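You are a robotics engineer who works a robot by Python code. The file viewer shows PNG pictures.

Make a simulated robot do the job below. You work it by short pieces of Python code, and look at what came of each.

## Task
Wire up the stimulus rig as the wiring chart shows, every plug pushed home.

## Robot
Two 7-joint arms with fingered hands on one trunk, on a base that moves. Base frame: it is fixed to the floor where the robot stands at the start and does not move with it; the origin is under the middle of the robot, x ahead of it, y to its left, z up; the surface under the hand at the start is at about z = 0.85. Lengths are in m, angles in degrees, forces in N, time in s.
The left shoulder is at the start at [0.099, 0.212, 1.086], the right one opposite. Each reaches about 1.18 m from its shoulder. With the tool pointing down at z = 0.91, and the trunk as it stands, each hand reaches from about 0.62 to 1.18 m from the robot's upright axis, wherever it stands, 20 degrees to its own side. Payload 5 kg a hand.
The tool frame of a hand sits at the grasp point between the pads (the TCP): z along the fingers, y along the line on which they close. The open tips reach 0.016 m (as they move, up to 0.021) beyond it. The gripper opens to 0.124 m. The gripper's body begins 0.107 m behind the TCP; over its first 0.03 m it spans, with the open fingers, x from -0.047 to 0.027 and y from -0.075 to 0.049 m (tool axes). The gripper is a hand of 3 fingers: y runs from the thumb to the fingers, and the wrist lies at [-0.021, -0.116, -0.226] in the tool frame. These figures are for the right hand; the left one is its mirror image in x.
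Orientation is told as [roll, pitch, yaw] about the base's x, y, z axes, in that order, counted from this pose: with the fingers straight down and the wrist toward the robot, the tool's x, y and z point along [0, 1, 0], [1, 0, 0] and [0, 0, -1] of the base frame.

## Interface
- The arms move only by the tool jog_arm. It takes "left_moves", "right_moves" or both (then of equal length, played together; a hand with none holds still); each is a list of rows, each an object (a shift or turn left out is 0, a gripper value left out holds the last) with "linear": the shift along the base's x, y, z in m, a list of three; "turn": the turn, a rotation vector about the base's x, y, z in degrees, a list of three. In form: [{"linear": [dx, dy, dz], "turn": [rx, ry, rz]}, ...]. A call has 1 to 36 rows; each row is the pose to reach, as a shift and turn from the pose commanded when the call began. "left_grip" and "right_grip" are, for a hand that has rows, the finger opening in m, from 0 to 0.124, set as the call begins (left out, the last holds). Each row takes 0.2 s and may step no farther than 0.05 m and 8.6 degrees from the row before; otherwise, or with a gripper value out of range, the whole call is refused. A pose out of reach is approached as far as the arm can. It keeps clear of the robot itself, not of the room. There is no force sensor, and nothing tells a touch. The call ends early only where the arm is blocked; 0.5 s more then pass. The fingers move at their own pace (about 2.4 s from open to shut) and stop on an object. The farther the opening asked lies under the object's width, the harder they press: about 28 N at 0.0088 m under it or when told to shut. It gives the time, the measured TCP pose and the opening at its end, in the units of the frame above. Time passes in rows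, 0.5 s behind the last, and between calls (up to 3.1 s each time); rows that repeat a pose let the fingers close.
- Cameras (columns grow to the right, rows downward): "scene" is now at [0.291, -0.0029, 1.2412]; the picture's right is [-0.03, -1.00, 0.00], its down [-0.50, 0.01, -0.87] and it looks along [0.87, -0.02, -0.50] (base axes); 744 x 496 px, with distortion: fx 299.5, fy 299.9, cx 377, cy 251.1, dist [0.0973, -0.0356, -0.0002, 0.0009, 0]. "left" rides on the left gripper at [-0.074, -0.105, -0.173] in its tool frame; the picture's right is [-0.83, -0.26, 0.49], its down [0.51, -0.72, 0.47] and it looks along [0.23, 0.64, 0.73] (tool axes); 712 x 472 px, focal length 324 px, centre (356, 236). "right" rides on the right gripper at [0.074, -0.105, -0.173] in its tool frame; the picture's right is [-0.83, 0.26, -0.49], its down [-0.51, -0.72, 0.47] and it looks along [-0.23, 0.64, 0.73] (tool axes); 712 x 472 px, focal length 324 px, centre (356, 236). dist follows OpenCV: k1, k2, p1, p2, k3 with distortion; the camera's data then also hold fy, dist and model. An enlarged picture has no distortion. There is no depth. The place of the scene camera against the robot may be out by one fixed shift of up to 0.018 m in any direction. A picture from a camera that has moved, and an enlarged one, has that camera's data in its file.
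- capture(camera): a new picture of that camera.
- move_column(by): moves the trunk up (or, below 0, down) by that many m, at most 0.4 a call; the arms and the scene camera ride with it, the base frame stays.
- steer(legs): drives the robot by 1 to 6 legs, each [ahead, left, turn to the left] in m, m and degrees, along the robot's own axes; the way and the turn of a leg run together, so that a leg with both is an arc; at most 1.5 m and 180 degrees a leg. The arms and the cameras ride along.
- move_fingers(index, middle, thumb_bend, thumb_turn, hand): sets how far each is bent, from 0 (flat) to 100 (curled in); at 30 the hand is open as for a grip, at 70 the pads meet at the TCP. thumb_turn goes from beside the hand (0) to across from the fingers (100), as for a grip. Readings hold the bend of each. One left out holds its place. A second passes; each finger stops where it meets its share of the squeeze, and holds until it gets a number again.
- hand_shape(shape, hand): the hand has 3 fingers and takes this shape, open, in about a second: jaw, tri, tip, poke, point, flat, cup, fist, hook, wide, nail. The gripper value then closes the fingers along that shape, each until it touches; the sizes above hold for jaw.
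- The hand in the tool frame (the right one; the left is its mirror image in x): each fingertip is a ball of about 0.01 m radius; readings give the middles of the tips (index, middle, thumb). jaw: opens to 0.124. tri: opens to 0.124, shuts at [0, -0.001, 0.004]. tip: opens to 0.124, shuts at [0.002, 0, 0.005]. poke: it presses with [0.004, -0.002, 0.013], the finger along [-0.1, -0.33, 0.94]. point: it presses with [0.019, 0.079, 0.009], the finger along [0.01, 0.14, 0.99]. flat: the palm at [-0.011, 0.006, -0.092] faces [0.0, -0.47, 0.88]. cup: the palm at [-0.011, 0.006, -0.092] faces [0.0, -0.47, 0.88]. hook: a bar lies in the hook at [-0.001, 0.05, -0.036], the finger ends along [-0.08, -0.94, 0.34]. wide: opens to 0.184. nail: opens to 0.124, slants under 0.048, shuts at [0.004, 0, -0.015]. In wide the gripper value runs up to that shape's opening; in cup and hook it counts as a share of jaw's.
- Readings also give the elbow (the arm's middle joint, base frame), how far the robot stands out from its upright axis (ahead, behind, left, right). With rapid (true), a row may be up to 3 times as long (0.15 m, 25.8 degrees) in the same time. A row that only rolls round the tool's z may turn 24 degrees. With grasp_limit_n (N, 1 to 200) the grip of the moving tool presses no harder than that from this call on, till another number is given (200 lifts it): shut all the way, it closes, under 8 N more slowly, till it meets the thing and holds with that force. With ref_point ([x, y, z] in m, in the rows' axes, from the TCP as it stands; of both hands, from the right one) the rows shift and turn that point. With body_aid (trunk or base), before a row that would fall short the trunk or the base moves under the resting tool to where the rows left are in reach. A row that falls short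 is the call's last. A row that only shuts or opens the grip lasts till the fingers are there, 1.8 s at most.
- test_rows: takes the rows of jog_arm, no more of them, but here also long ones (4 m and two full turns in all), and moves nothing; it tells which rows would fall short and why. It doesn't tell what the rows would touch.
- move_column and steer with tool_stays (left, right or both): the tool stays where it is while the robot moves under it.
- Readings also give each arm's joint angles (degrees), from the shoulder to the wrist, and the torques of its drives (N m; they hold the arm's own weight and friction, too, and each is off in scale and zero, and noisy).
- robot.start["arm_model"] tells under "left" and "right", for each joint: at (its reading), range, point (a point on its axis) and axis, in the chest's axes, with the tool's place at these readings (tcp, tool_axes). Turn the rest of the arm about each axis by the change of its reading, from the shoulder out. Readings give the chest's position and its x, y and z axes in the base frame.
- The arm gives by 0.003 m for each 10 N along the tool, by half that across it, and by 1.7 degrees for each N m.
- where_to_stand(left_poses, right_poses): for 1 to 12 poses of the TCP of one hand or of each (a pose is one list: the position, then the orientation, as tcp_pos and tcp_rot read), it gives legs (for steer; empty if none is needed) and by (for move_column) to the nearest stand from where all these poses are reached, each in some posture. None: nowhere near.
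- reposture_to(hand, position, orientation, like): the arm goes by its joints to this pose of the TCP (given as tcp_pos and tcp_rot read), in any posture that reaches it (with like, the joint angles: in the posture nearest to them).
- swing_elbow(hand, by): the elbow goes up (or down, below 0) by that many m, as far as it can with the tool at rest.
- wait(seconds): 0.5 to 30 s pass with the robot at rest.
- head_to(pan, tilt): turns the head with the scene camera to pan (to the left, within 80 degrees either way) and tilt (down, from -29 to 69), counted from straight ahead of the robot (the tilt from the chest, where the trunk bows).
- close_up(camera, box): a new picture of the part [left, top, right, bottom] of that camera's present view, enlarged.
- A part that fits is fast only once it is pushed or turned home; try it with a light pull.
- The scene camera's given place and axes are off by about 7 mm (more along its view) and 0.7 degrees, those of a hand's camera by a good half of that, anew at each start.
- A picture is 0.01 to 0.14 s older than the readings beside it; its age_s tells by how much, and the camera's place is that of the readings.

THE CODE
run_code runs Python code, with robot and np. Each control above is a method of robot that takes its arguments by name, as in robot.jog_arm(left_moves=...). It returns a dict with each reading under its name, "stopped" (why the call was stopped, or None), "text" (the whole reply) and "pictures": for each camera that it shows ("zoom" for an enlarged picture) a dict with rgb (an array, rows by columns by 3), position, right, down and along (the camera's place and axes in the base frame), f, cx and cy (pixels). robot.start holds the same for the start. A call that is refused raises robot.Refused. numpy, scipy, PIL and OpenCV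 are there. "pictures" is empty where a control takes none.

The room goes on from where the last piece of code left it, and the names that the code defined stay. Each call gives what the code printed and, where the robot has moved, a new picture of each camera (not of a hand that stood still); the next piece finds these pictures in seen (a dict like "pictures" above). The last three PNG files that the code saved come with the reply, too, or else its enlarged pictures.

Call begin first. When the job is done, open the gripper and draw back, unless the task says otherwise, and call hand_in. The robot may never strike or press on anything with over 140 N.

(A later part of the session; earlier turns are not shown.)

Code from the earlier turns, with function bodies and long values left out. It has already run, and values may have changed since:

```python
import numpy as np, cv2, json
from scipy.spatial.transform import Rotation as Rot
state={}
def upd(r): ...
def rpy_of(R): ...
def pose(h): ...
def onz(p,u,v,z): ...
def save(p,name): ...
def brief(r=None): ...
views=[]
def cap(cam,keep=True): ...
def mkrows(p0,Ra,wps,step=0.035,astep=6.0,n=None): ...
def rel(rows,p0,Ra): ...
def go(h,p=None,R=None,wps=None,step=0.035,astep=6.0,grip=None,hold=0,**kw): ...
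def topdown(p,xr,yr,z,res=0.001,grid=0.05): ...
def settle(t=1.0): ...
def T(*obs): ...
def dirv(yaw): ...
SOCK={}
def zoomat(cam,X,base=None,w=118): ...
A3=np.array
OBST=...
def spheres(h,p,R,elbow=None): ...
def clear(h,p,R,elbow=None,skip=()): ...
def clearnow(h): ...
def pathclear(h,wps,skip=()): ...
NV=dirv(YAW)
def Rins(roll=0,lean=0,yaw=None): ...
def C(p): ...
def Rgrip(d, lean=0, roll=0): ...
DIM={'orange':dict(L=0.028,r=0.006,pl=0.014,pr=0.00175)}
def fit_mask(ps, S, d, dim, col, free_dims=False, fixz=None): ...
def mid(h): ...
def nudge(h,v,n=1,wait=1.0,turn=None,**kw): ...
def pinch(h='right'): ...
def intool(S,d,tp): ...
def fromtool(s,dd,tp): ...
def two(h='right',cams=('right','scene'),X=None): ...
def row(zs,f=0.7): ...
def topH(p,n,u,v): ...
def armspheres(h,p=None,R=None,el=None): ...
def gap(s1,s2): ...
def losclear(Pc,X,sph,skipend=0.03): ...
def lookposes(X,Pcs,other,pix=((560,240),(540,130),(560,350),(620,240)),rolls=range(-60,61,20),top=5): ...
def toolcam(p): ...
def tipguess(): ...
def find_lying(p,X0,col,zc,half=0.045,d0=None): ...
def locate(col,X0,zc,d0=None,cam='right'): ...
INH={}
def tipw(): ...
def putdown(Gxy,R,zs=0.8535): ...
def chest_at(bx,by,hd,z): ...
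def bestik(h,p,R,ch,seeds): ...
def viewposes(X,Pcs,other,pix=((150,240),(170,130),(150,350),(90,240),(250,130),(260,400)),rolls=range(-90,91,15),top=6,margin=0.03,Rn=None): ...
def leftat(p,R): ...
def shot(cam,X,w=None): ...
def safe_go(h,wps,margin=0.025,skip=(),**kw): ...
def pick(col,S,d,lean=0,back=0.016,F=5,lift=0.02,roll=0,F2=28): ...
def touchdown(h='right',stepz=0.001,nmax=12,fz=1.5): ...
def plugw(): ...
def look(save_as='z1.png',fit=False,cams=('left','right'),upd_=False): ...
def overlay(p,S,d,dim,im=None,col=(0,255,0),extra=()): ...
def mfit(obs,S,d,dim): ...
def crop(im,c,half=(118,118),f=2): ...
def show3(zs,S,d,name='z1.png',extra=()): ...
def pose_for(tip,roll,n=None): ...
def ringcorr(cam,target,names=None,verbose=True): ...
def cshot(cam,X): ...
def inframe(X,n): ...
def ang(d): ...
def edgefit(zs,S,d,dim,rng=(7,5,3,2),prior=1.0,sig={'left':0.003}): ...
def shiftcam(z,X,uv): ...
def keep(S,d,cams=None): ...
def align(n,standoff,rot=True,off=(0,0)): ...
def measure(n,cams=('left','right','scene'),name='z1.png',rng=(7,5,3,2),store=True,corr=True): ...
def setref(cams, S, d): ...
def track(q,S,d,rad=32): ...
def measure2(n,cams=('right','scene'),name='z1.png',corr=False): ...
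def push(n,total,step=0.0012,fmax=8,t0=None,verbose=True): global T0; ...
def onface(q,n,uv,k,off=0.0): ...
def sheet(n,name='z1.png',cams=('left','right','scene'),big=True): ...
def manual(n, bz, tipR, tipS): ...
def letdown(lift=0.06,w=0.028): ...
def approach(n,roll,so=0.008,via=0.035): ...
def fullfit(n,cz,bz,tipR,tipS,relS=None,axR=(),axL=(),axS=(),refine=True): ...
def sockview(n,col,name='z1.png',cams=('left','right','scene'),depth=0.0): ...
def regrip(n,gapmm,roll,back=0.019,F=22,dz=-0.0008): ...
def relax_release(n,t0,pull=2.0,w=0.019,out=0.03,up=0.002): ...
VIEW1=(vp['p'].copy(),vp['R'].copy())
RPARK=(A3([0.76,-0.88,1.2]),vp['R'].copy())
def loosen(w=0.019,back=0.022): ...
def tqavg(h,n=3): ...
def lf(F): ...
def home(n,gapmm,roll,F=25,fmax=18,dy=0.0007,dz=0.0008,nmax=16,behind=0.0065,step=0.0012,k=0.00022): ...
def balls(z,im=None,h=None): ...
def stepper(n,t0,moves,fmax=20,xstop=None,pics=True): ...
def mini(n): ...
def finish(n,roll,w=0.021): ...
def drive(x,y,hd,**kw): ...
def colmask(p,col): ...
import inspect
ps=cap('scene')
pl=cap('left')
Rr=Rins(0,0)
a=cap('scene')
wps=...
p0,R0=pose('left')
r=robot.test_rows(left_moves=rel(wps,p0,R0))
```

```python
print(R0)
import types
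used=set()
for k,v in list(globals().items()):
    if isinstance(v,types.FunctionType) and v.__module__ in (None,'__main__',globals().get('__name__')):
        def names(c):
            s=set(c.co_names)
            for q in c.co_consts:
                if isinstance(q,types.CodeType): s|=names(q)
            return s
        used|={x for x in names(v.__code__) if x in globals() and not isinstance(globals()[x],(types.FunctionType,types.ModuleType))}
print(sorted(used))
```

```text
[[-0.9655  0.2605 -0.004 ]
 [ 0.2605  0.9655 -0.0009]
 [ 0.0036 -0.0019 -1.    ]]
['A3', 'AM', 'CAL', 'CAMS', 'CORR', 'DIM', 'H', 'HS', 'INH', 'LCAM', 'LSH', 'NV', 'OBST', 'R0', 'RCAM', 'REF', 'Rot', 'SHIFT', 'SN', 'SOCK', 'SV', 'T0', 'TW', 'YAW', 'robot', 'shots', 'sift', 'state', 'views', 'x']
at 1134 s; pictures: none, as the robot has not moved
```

```python
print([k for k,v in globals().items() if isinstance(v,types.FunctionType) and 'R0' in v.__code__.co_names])
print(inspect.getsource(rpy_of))
R0=np.array([[0,1,0],[1,0,0],[0,0,-1.]])
_RB=R0.copy()
def rotm(rpy): return Rot.from_euler('xyz',rpy,degrees=True).as_matrix()@_RB
def rpy_of(R): return np.round(Rot.from_matrix(R@_RB.T).as_euler('xyz',degrees=True),1)
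print(rpy_of(pose('left')[1]), rpy_of(Rins(0,0)), pinch('left'))
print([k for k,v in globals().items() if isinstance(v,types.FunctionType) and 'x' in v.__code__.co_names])
wps=[(A3([0.715,-0.385,0.925]),rotm([0,0,45])),(A3([0.72,-0.385,0.915]),Rins(0,0))]
print(pathclear('left',wps))
go('left',wps=wps,step=0.01,astep=4); settle(1.5); brief()
```

```text
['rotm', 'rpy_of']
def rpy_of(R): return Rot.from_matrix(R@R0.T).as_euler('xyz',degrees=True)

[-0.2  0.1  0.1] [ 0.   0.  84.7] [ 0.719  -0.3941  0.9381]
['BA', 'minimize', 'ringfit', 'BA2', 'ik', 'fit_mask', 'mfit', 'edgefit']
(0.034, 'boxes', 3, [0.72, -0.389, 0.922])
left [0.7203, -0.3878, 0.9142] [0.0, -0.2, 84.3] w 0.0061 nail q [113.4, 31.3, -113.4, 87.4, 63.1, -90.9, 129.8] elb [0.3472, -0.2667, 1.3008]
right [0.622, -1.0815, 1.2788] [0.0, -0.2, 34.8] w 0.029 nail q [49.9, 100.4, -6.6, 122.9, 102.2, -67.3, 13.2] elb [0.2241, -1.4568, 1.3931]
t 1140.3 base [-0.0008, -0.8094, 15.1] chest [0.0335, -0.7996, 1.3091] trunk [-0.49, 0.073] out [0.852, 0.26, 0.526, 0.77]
at 1140 s; pictures: scene, left
```

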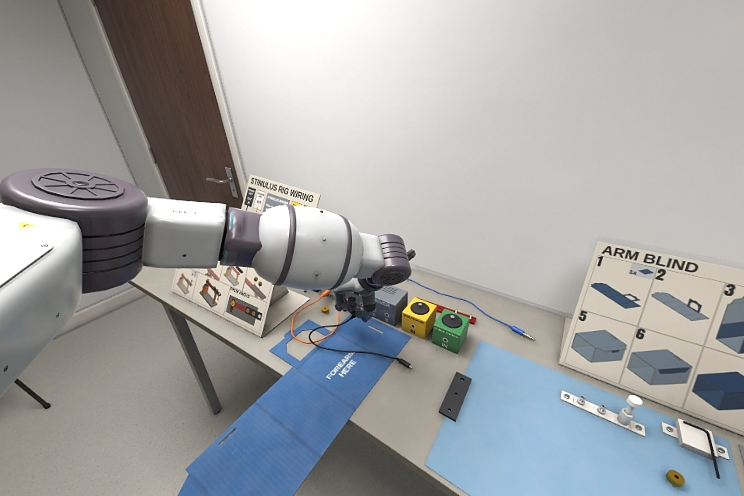

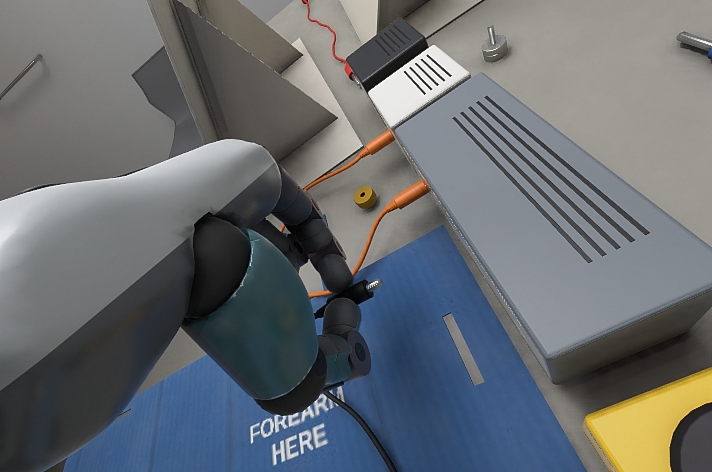

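```python
Rr=Rins(0,0)
go('left',A3([0.725,-0.39,0.872])-Rr@mid('left'),Rr,step=0.008); settle(1.0); print(pinch('left'))
letdown(lift=0.065); brief()
```

```text
[ 0.7252 -0.3889  0.8711]
touch at [ 0.7228 -0.3886  0.8643] [-0.2 -0.2  1.8]
left [0.7189, -0.3871, 0.9137] [0.3, 0.1, 85.2] w 0.0284 nail q [112.5, 31.0, -112.8, 86.5, 63.4, -91.4, 130.0] elb [0.3516, -0.2716, 1.3028]
right [0.622, -1.0815, 1.2788] [0.0, -0.1, 34.8] w 0.029 nail q [49.6, 100.3, -6.8, 122.9, 102.0, -67.2, 13.3] elb [0.2241, -1.4568, 1.3931]
t 1153.5 base [-0.0008, -0.8094, 15.1] chest [0.0332, -0.799, 1.3094] trunk [-0.49, 0.073] out [0.852, 0.26, 0.523, 0.771]
at 1153 s; pictures: scene, left
```

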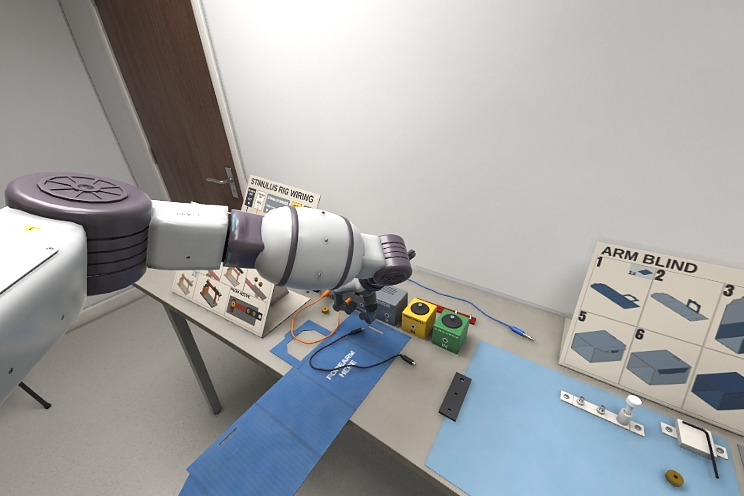

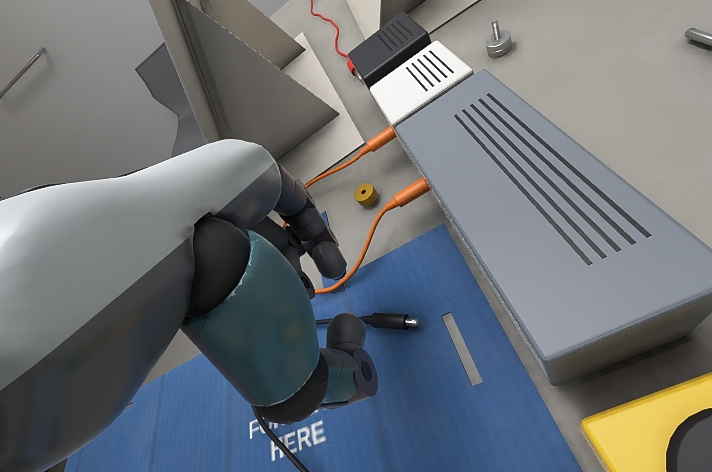

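```python
zc=0.850+0.0015+0.0058
X0=onz(cap('left',False),390,321,zc); print(X0)
S_,d_,ov=locate('black',X0,zc,d0=dirv(-25),cam='left'); save(ov,'z0.png')
```

```text
[ 0.7245 -0.3845  0.8573]
plug [ 0.7413 -0.3943  0.8573] yaw -35.0 err 0.14
at 1153 s; pictures: z0.png
```

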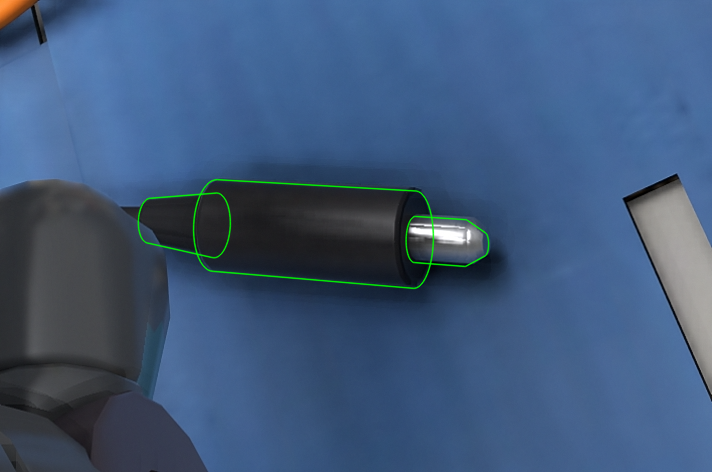

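```python
G=S_-d_*0.016; Rg=Rgrip(d_,0,0)
print(clear('left',G-Rg@mid('left'),Rg,skip=('table',)))
pick('black',S_,d_,back=0.016,F=5,F2=None,lift=0.021)
INH['s']=INH['s']+A3([-0.001,0,0.001])
for roll in (0,6,10,12,16,20):
    p,R=pose_for(SOCK['pout']+NV*0.009,roll)
    print(roll,np.round(p,3),list(clear('left',p,R,skip=('table',)).items())[:4])
print(OBST.keys() if isinstance(OBST,dict) else OBST)
brief()
```

```text
{'boxes': (0.03, 4), 'stroke': (0.174, 9), 'strokestrut': (0.242, 4)}
touch at [ 0.729  -0.3852  0.8621] [1.3 1.8 4.7]
width 0.0068 in hand [-0.0192 -0.0016 -0.0107] [-1.      0.0033 -0.0035]
0 [ 0.809 -0.138  0.87 ] [('boxes', (0.001, 0)), ('strokestrut', (0.021, 5)), ('stroke', (0.028, 13))]
6 [ 0.809 -0.137  0.871] [('boxes', (0.0, 3)), ('strokestrut', (0.023, 5)), ('stroke', (0.05, 13))]
10 [ 0.809 -0.136  0.871] [('boxes', (-0.0, 3)), ('strokestrut', (0.025, 5)), ('stroke', (0.061, 11))]
12 [ 0.809 -0.136  0.871] [('boxes', (-0.0, 3)), ('strokestrut', (0.026, 5)), ('stroke', (0.064, 11))]
16 [ 0.809 -0.135  0.871] [('boxes', (-0.001, 3)), ('strokestrut', (0.028, 5)), ('stroke', (0.068, 10))]
20 [ 0.809 -0.134  0.872] [('boxes', (-0.001, 3)), ('strokestrut', (0.03, 5)), ('stroke', (0.071, 10))]
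dict_keys(['stroke', 'strokestrut', 'wiring', 'blind', 'boxes', 'wall', 'table', 'clutter'])
left [0.7268, -0.3836, 0.864] [0.2, 0.0, 54.9] w 0.0068 nail q [112.3, 35.7, -118.3, 92.0, 50.9, -71.7, 111.3] elb [0.3206, -0.2382, 1.2911]
right [0.6211, -1.0812, 1.2801] [0.0, -0.2, 34.8] w 0.029 nail q [49.7, 100.4, -6.7, 122.9, 102.1, -67.2, 13.3] elb [0.2241, -1.4568, 1.3931]
t 1168.5 base [-0.0008, -0.8094, 15.1] chest [0.0332, -0.8001, 1.3088] trunk [-0.49, 0.073] out [0.873, 0.26, 0.56, 0.77]
at 1168 s; pictures: scene, left
```

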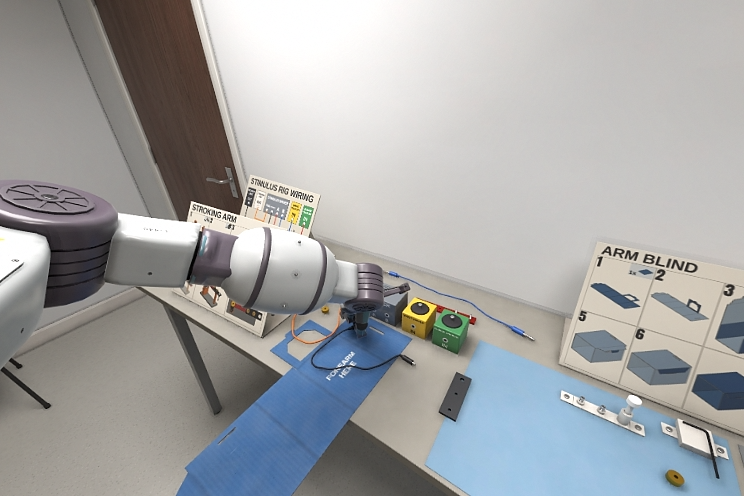

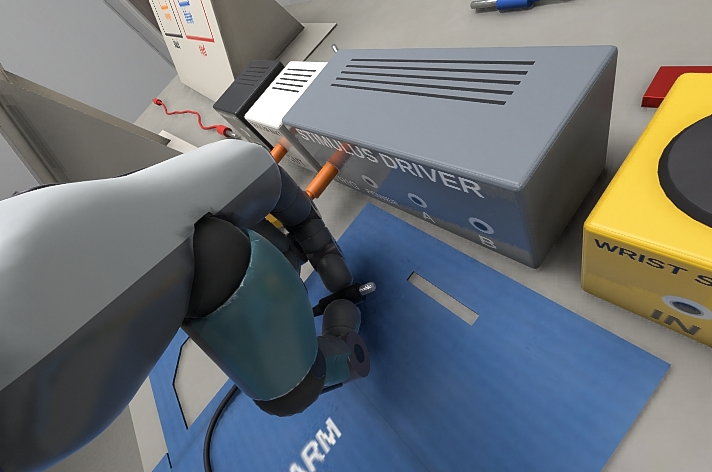

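```python
def at(P,R): return (A3(P)-R@mid('left'),R)
R12=Rins(12,0)
wps=[at([0.735,-0.38,0.905],Rins(4,0,-20)),at([0.75,-0.35,0.922],R12),at([0.765,-0.25,0.922],R12)]
print(pathclear('left',wps,skip=('table',)))
go('left',wps=wps,step=0.008,astep=3); settle(1.5); brief(); print(clearnow('left'))
```

```text
(0.031, 'boxes', 4, [0.728, -0.382, 0.87])
left [0.7597, -0.2425, 0.909] [-0.2, -12.1, 84.6] w 0.0068 nail q [112.9, 31.5, -118.8, 74.6, 54.0, -86.5, 122.5] elb [0.3498, -0.2606, 1.2967]
right [0.6213, -1.0812, 1.2799] [0.0, -0.1, 34.8] w 0.029 nail q [50.0, 100.5, -6.5, 122.8, 102.3, -67.3, 13.2] elb [0.2239, -1.4553, 1.3891]
t 1175.5 base [-0.0008, -0.8094, 15.1] chest [0.0333, -0.7993, 1.3072] trunk [-0.49, 0.073] out [0.92, 0.26, 0.53, 0.77]
{'boxes': (0.04, 3), 'stroke': (0.059, 9), 'table': (0.06, 2)}
at 1175 s; pictures: scene, left
```

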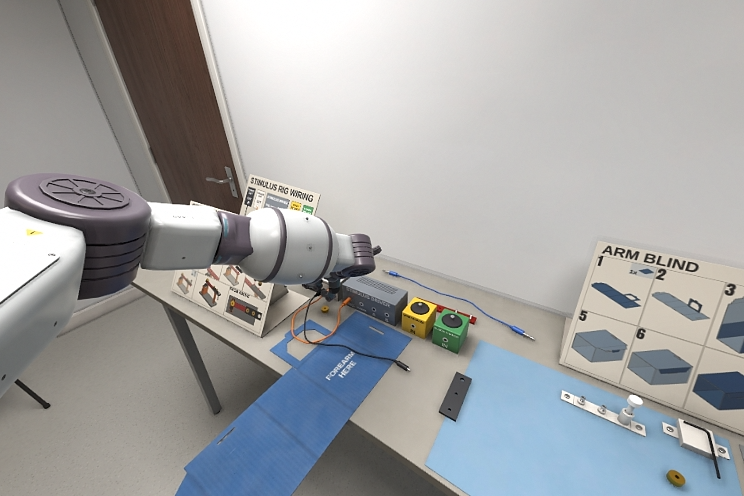

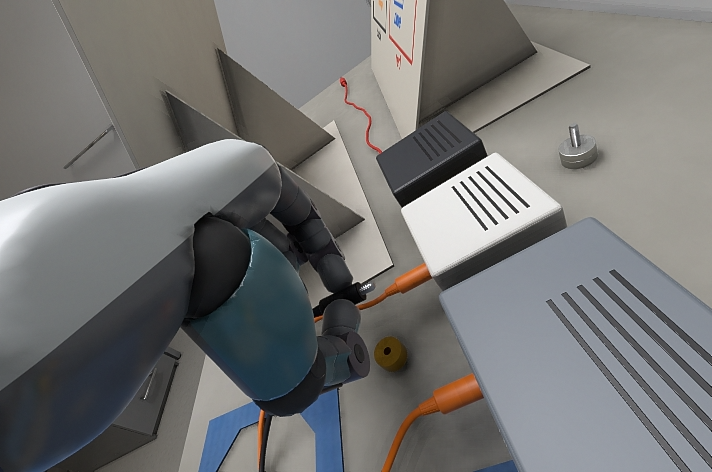

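```python
wps=[at([0.782,-0.17,0.92],R12),at([0.785,-0.145,0.905],R12)]
print(pathclear('left',wps,skip=('table',)))
go('left',wps=wps,step=0.007,astep=3); settle(1.5); brief(); print(clearnow('left'))
print(VIEW1, RPARK, inframe(tipw(),'pout'))
```

```text
(0.017, 'strokestrut', 5, [0.781, -0.139, 0.89])
left [0.7807, -0.1418, 0.8896] [0.0, -12.1, 84.6] w 0.0062 nail q [109.6, 31.7, -119.1, 60.3, 53.9, -76.6, 113.4] elb [0.3458, -0.261, 1.2702]
right [0.6212, -1.0812, 1.2799] [0.0, -0.1, 34.8] w 0.029 nail q [49.8, 100.4, -6.6, 122.9, 102.2, -67.2, 13.2] elb [0.2242, -1.458, 1.3929]
t 1180.7 base [-0.0008, -0.8094, 15.1] chest [0.0337, -0.7979, 1.3087] trunk [-0.49, 0.073] out [0.967, 0.26, 0.528, 0.77]
{'strokestrut': (0.019, 5), 'boxes': (0.027, 3), 'stroke': (0.033, 10)}
(array([ 0.8249, -0.5732,  1.0363]), array([[-0.8297, -0.0416,  0.5566],
       [ 0.4003,  0.6506,  0.6454],
       [-0.3889,  0.7583, -0.5232]])) (array([ 0.76, -0.88,  1.2 ]), array([[-0.8297, -0.0416,  0.5566],
       [ 0.4003,  0.6506,  0.6454],
       [-0.3889,  0.7583, -0.5232]])) [-18.7   -8.78  18.75]
at 1181 s; pictures: scene, left
```

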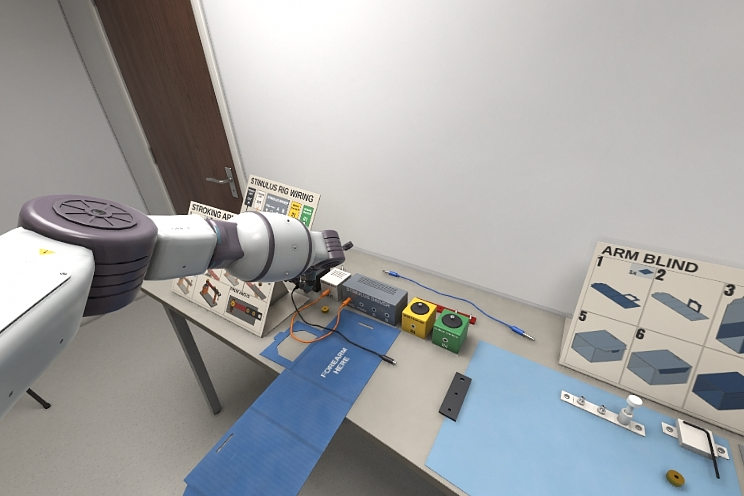

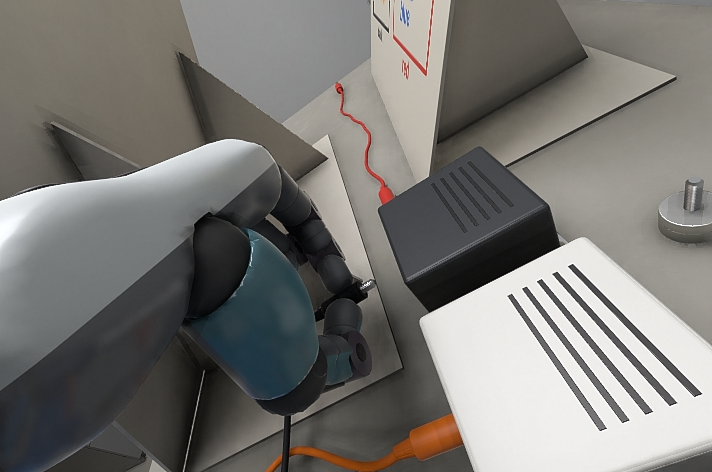

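```python
p1=cap('scene')
z=robot.close_up(camera='scene',box=[240,270,420,390])['pictures']['zoom']; save(z,'z0.png')
old=[v for v in views if v['cam']=='scene'][-3]
print(old['id'],p1['id'],old['position'],p1['position'])
A_=topdown(old,(0.2,0.9),(-0.7,-0.05),0.851,res=0.001); B_=topdown(p1,(0.2,0.9),(-0.7,-0.05),0.851,res=0.001)
save(np.hstack([np.asarray(A_),np.asarray(B_)]),'z1.png')
```

```text
24 28 [ 0.201  -0.7296  1.4773] [ 0.2032 -0.729   1.4731]
at 1181 s; pictures: z0.png, z1.png
```

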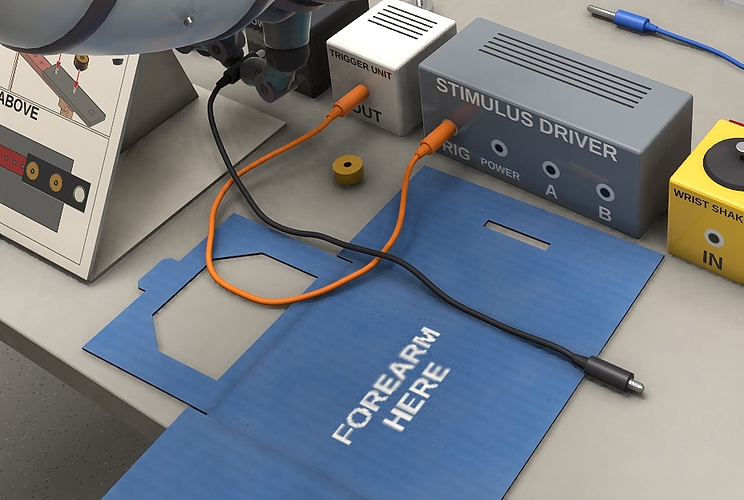

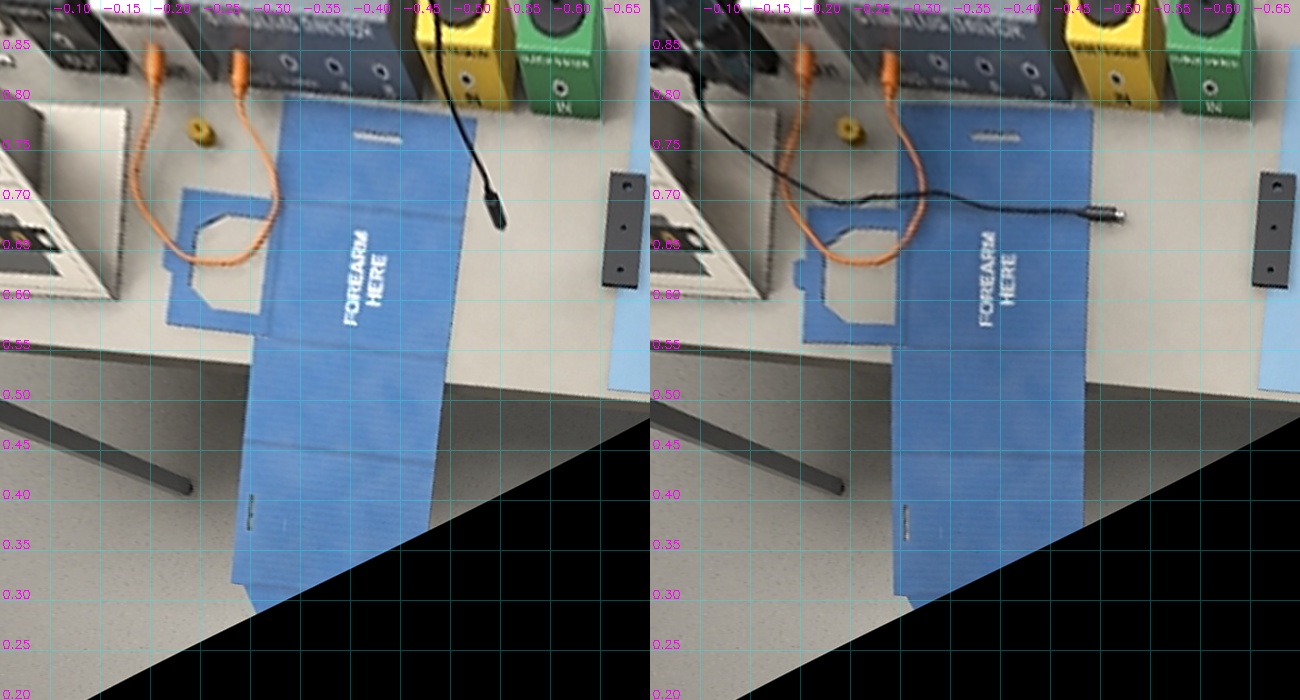

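```python
INH_L=dict(INH)
wps=[(A3([0.68,-0.80,1.12]),rotm([0,0,20])),(A3([0.69,-0.56,0.99]),rotm([0,0,10])),(A3([0.685,-0.51,0.93]),rotm([0,0,5]))]
pp,RR=pose('right'); r=robot.test_rows(right_moves=rel(wps,pp,RR)); print(r['text'][:300])
safe_go('right',wps,step=0.02); settle(1.5); brief(); print(gap(armspheres('left'),armspheres('right')))
```

```text
every row is in reach
right fingertips at the last pose, as now bent (base frame): [[0.71, -0.503, 0.944], [0.682, -0.523, 0.987], [0.66, -0.509, 0.947]]
left [0.7806, -0.1417, 0.8896] [0.1, -11.9, 84.7] w 0.0058 nail q [109.3, 31.6, -118.9, 59.9, 54.1, -76.6, 112.9] elb [0.3469, -0.2623, 1.272]
right [0.6848, -0.5092, 0.9297] [-0.1, 0.3, 5.0] w 0.029 nail q [82.1, 15.0, -72.2, 96.1, 26.0, -95.8, 78.5] elb [0.5325, -0.9762, 1.0854]
t 1191.5 base [-0.0008, -0.8094, 15.1] chest [0.0341, -0.7992, 1.3103] trunk [-0.49, 0.073] out [0.968, 0.26, 0.527, 0.382]
0.07906137398323168
at 1192 s; pictures: scene, right
```

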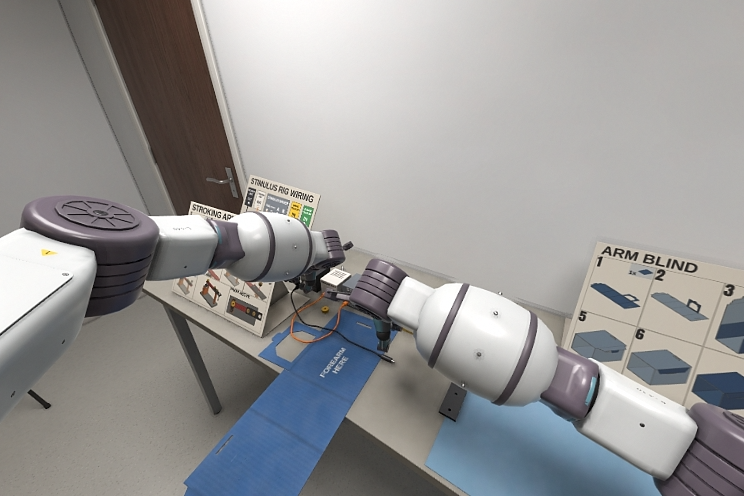

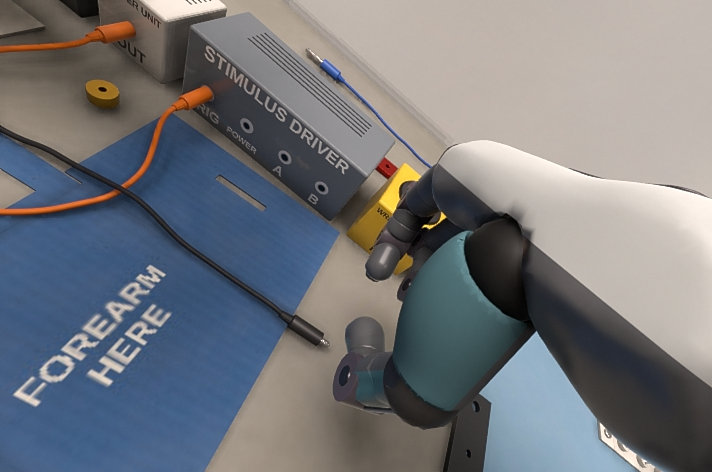

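```python
zc=0.850+0.0058
X0=onz(cap('right',False),306,330,zc); print(X0)
S_,d_,ov=locate('black',X0,zc,d0=dirv(-92),cam='right'); 
z=zoomat('left',pinch('left'))
save(row([ov,z['rgb']],1.0) if False else np.hstack([np.asarray(ov),np.asarray(z['rgb'])]),'z0.png')
print(mid('right'),mid('left'))
```

```text
[ 0.6823 -0.5027  0.8558]
plug [ 0.6526 -0.5435  0.8558] yaw 173.4 err 0.88
[ 0.0039 -0.0001 -0.0158] [-0.0043 -0.0018 -0.0153]
at 1194 s; pictures: z0.png
```

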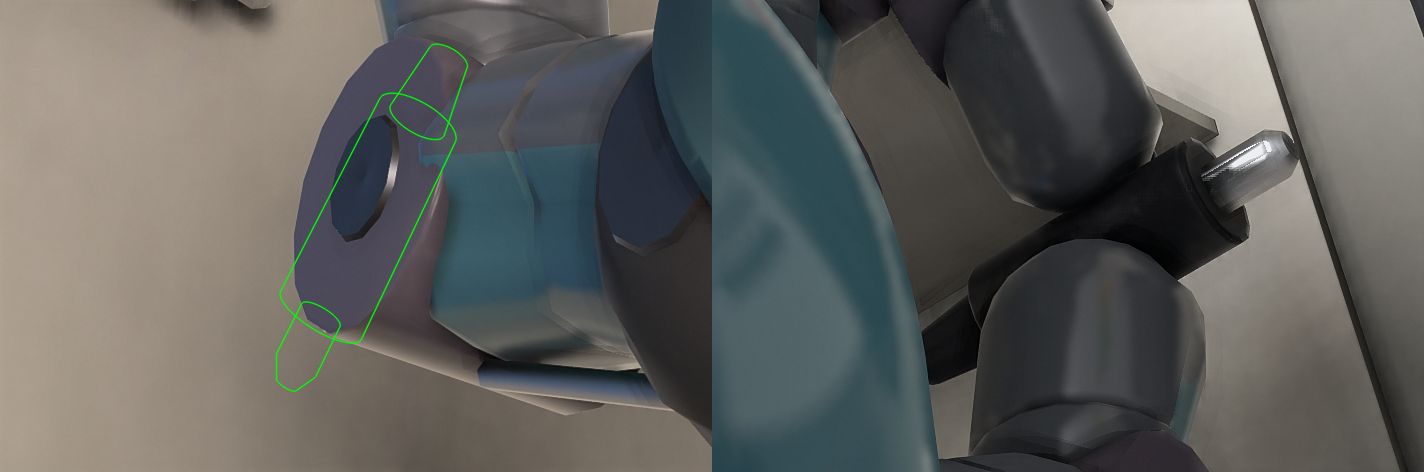

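```python
b=cap('right',False)
S0=onz(b,320,339,zc); T0_=onz(b,291,321,zc); d0=S0-T0_; print(S0,T0_,np.linalg.norm(d0)); d0/=np.linalg.norm(d0)
z=zoomat('right',S0-d0*0.02,b,w=90)
S_,d_,dm,e=fit_mask([z],S0,d0,DIM['black'],'black',fixz=zc); d_[2]=0; d_/=np.linalg.norm(d_)
print(S_,np.degrees(np.arctan2(d_[1],d_[0])),e); save(overlay(z,S_,d_,dm),'z0.png')
```

```text
[ 0.6821 -0.5165  0.8558] [ 0.682  -0.4885  0.8558] 0.028000880488602678
[ 0.6884 -0.5111  0.8558] -80.44291681342928 0.4839425756815084
at 1194 s; pictures: z0.png
```

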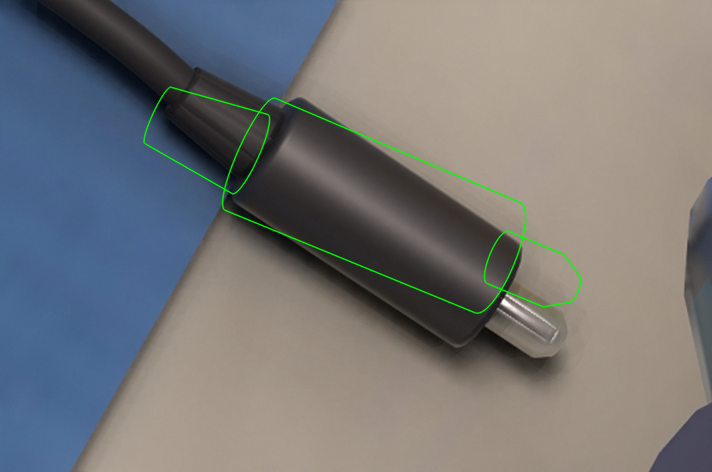

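```python
tip=onz(z,556,346,zc); rel_=onz(z,183,88,zc); d_=tip-rel_; print(np.linalg.norm(d_)); d_/=np.linalg.norm(d_)
S_=(tip+rel_)/2+d_*(0.0235-0.009); print(S_,np.degrees(np.arctan2(d_[1],d_[0])))
save(overlay(z,S_,d_,DIM['black']),'z0.png')
H='right'
try:
    pick('black',S_,d_,back=0.014,F=5,F2=None,lift=0.014)
finally:
    H='left'; INH_R=dict(INH); INH.update(INH_L)
brief()
```

```text
0.047036039674370055
[ 0.6813 -0.5164  0.8558] -92.77831783031984
touch at [ 0.6833 -0.5017  0.8605] [ 0.2 -0.4  3. ]
width 0.006 in hand [-0.011  -0.0008 -0.0106] [-1.      0.0021 -0.0017]
left [0.7806, -0.1417, 0.8896] [0.1, -11.9, 84.7] w 0.0051 nail q [109.2, 31.5, -118.9, 59.8, 54.1, -76.5, 112.9] elb [0.347, -0.2603, 1.272]
right [0.6832, -0.5057, 0.8581] [0.1, 0.0, -2.8] w 0.006 nail q [77.9, 12.5, -74.6, 90.9, 20.6, -95.3, 86.0] elb [0.5134, -0.959, 1.0494]
t 1208.4 base [-0.0008, -0.8094, 15.1] chest [0.034, -0.7992, 1.3104] trunk [-0.49, 0.073] out [0.968, 0.26, 0.527, 0.361]
at 1208 s; pictures: scene, right, z0.png
```

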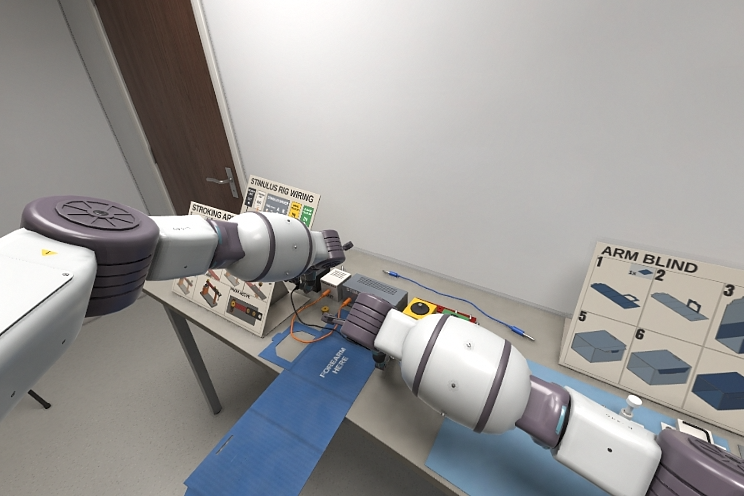

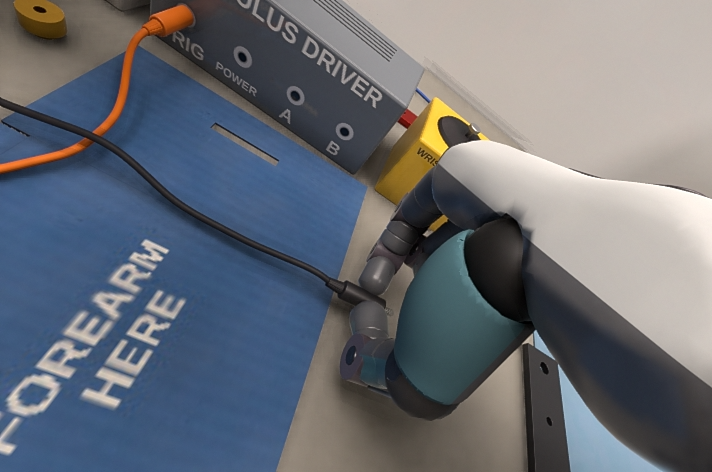

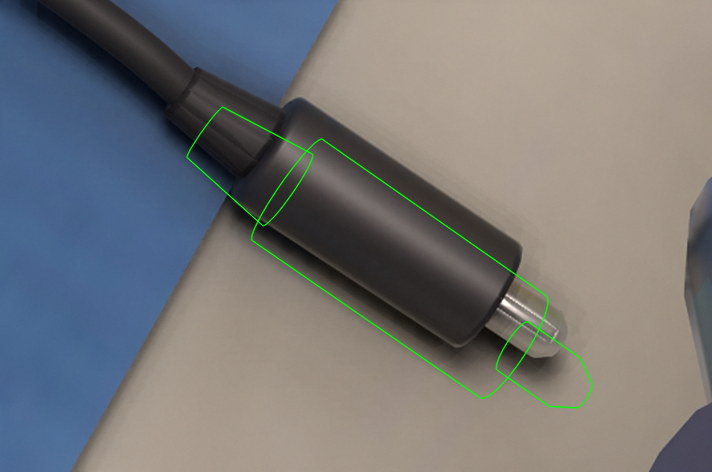

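```python
def atr(P,R): return (A3(P)-R@mid('right'),R)
wps=[atr([0.68,-0.47,0.875],rotm([0,0,10])),atr([0.685,-0.425,0.872],rotm([0,0,30]))]
safe_go('right',wps,step=0.008,astep=4,skip=('table',)); settle(0.5)
H='right'
try:
    letdown(lift=0.07,w=0.024)
finally:
    H='left'
brief()
```

```text
touch at [ 0.6843 -0.4277  0.8619] [ 0.7 -0.3  1.9]
left [0.7813, -0.1409, 0.8886] [0.2, -11.9, 84.6] w 0.0026 nail q [109.2, 31.5, -118.9, 59.8, 54.1, -76.5, 112.9] elb [0.3454, -0.2625, 1.2731]
right [0.689, -0.4291, 0.9153] [0.0, -0.4, 29.8] w 0.0248 nail q [84.9, 11.4, -75.6, 87.6, 32.5, -76.5, 58.7] elb [0.5369, -0.9429, 1.1007]
t 1225.2 base [-0.0008, -0.8094, 15.1] chest [0.0336, -0.7999, 1.3095] trunk [-0.49, 0.073] out [0.968, 0.26, 0.527, 0.353]
at 1225 s; pictures: scene, right
```

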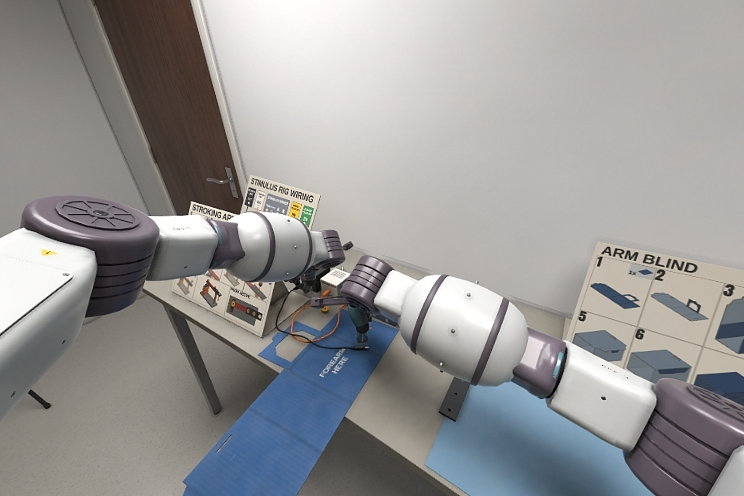

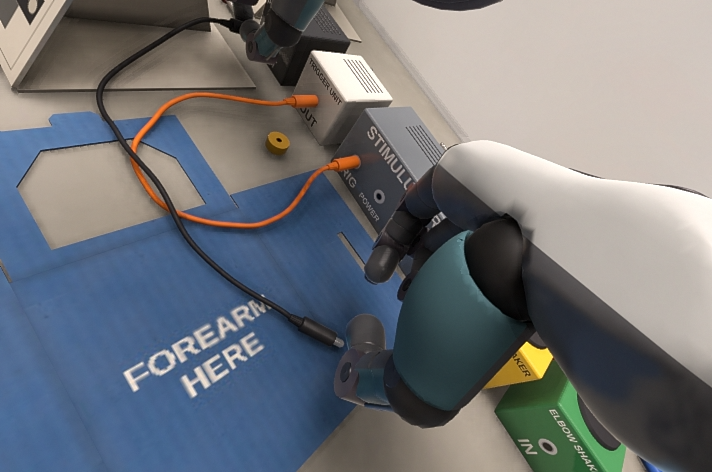

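```python
z1=robot.close_up(camera='right',box=[185,0,305,80])['pictures']['zoom']
z2=zoomat('left',pinch('left'))
save(np.hstack([z1['rgb'],z2['rgb']]) if z1['rgb'].shape[0]==z2['rgb'].shape[0] else z1,'z0.png'); save(z2,'z1.png')
```

```text
at 1225 s; pictures: z0.png, z1.png
```

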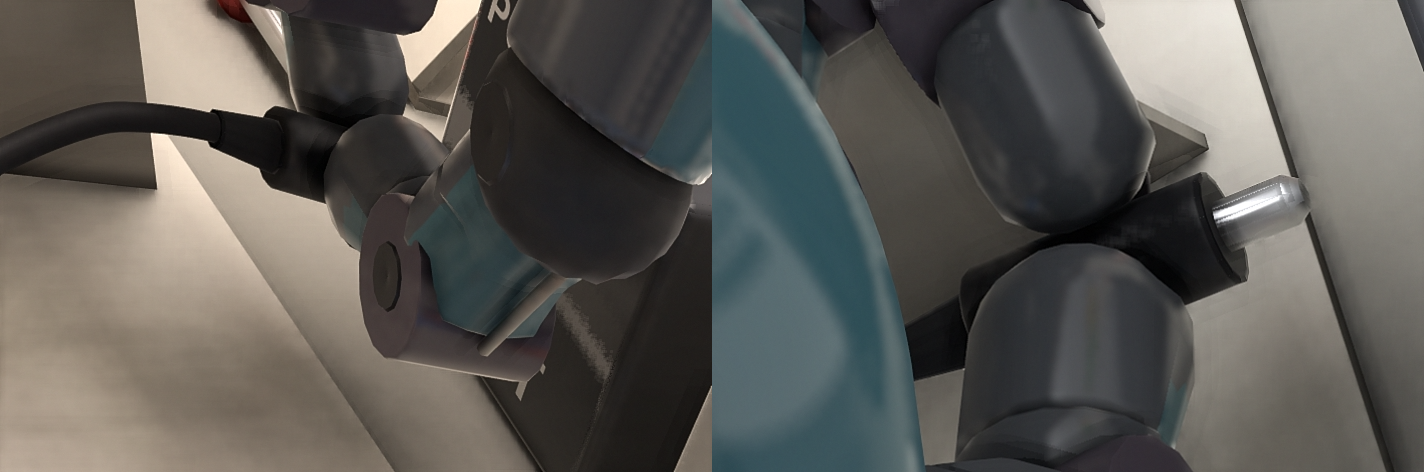

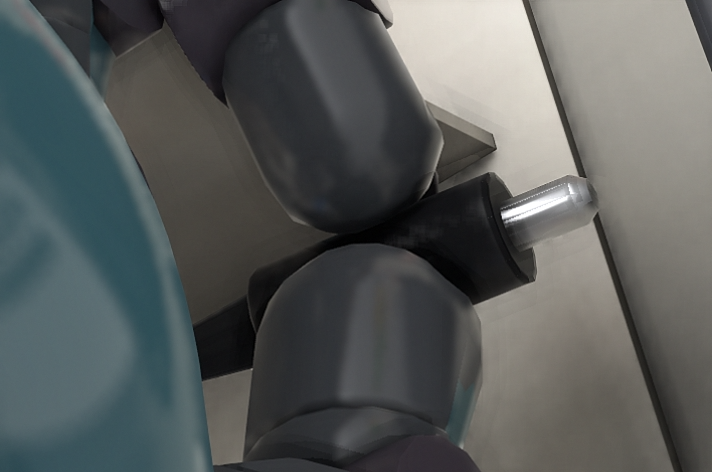

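```python
def both(wl,wr,step=0.012,astep=4):
    pl_,Rl_=pose('left'); pr_,Rr_=pose('right')
    a=mkrows(pl_,Rl_,wl,step,astep); b=mkrows(pr_,Rr_,wr,0.03,6); n=max(len(a),len(b))
    a+=[a[-1]]*(n-len(a)); b+=[b[-1]]*(n-len(b))
    g=min(gap(spheres('left',*x),spheres('right',*y)) for x,y in zip(a,b)); print('gap',round(g,3),n)
    if g<0.015: raise RuntimeError('gap')
    r=upd(robot.jog_arm(left_moves=rel(a,pl_,Rl_),right_moves=rel(b,pr_,Rr_)))
    if r.get('stopped'): print('STOPPED',r['stopped'])
wl=[at([0.765,-0.185,0.905],R12),at([0.725,-0.24,0.90],Rins(8,0)),at([0.715,-0.255,0.876],Rins(4,0))]
wr=[(A3([0.69,-0.55,0.97]),rotm([0,0,30])),(A3([0.69,-0.72,1.06]),rotm([0,0,30]))]
print(pathclear('left',wl,skip=('table',)))
both(wl,wr); print(state['left_grip_width'],pinch('left'))
nudge('left',[0,0,-0.008],n=2,wait=0.5); print(state['left_grip_width'],pinch('left'),clearnow('left'))
```

```text
(0.026, 'strokestrut', 5, [0.776, -0.151, 0.889])
gap 0.056 13
0.0026 [ 0.7154 -0.2532  0.877 ]
0.0028 [ 0.7147 -0.2549  0.869 ] {'table': (0.009, 1), 'stroke': (0.049, 9), 'boxes': (0.081, 14)}
at 1230 s; pictures: scene, right, left
```

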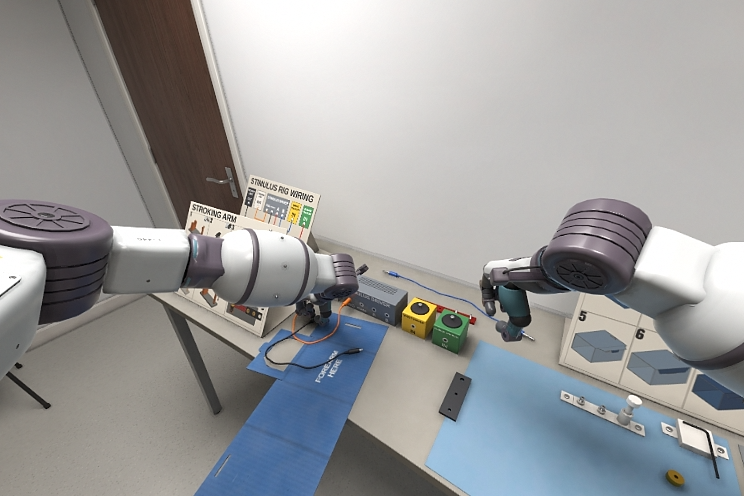

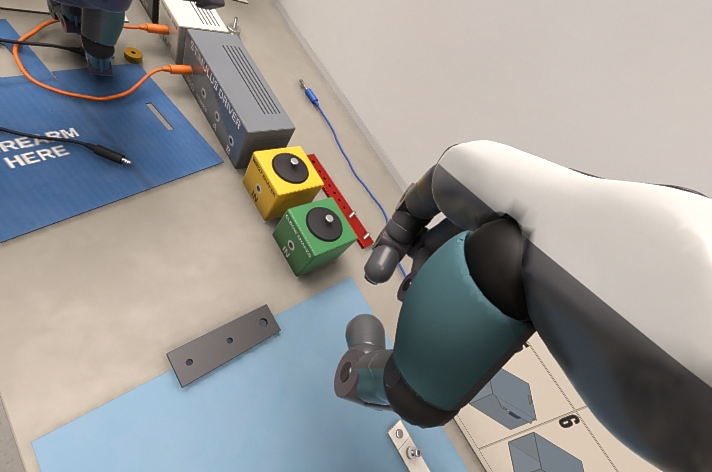

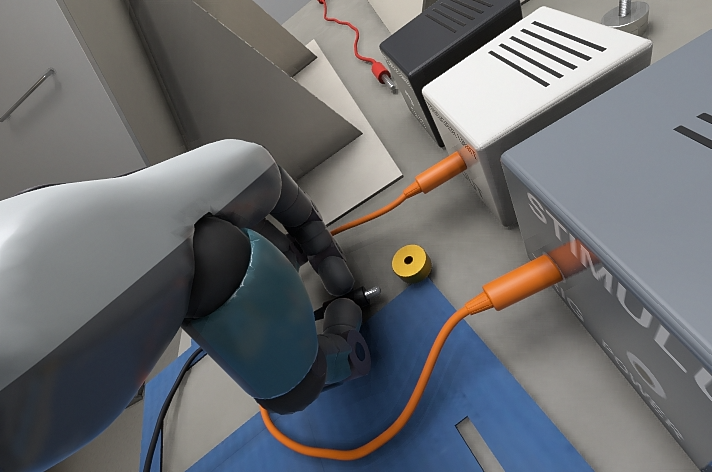

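```python
p2=cap('scene')
A_=topdown(old,(0.2,0.9),(-0.7,-0.05),0.851,res=0.001); B_=topdown(p2,(0.2,0.9),(-0.7,-0.05),0.851,res=0.001)
save(np.hstack([np.asarray(A_),np.asarray(B_)]),'z1.png')
z=robot.close_up(camera='scene',box=[225,285,405,405])['pictures']['zoom']; save(z,'z0.png')
```

```text
at 1234 s; pictures: z1.png, z0.png
```

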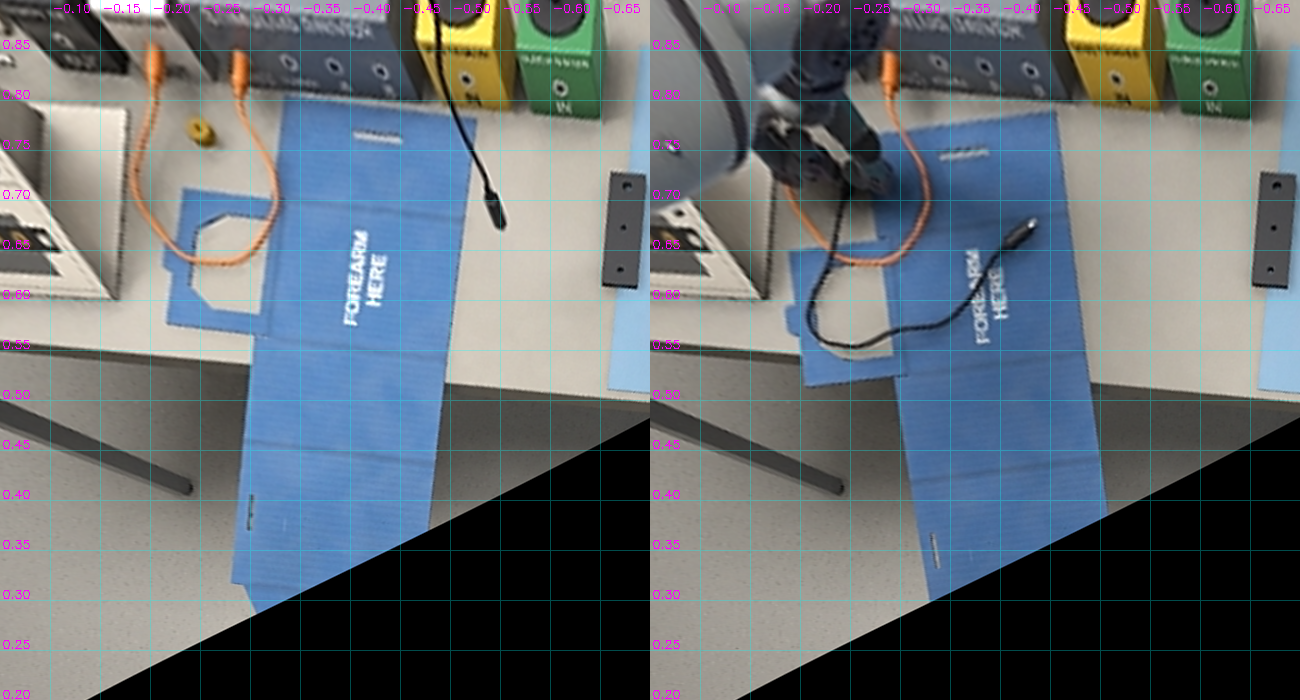

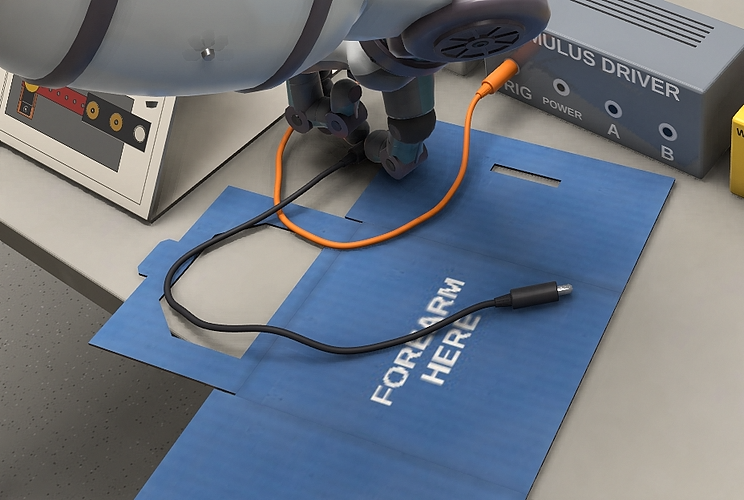

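```python
nudge('left',[0,0,-0.003],wait=0)
upd(robot.jog_arm(left_moves=[{}]*5,left_grip=0.024)); settle(0.5)
nudge('left',[0,0,0.07],n=5,wait=1.0); brief()
def cardview(name='z1.png'):
    p=cap('scene',False); A_=topdown(old,(0.25,0.9),(-0.7,-0.05),0.851,res=0.001); B_=topdown(p,(0.25,0.9),(-0.7,-0.05),0.851,res=0.001)
    save(np.hstack([np.asarray(A_),np.asarray(B_)]),name)
cardview()
```

```text
left [0.7113, -0.2541, 0.9229] [-0.2, -3.9, 84.7] w 0.0247 nail q [114.6, 39.1, -116.1, 84.5, 58.2, -86.2, 122.2] elb [0.3032, -0.2217, 1.3107]
right [0.6889, -0.7214, 1.0605] [-0.1, 0.1, 30.3] w 0.0248 nail q [88.3, 45.8, -64.8, 118.7, 51.0, -81.7, 51.4] elb [0.5153, -1.221, 1.1788]
t 1242.8 base [-0.0008, -0.8094, 15.1] chest [0.0332, -0.7998, 1.3097] trunk [-0.49, 0.073] out [0.874, 0.26, 0.583, 0.621]
at 1243 s; pictures: scene, left, z1.png
```

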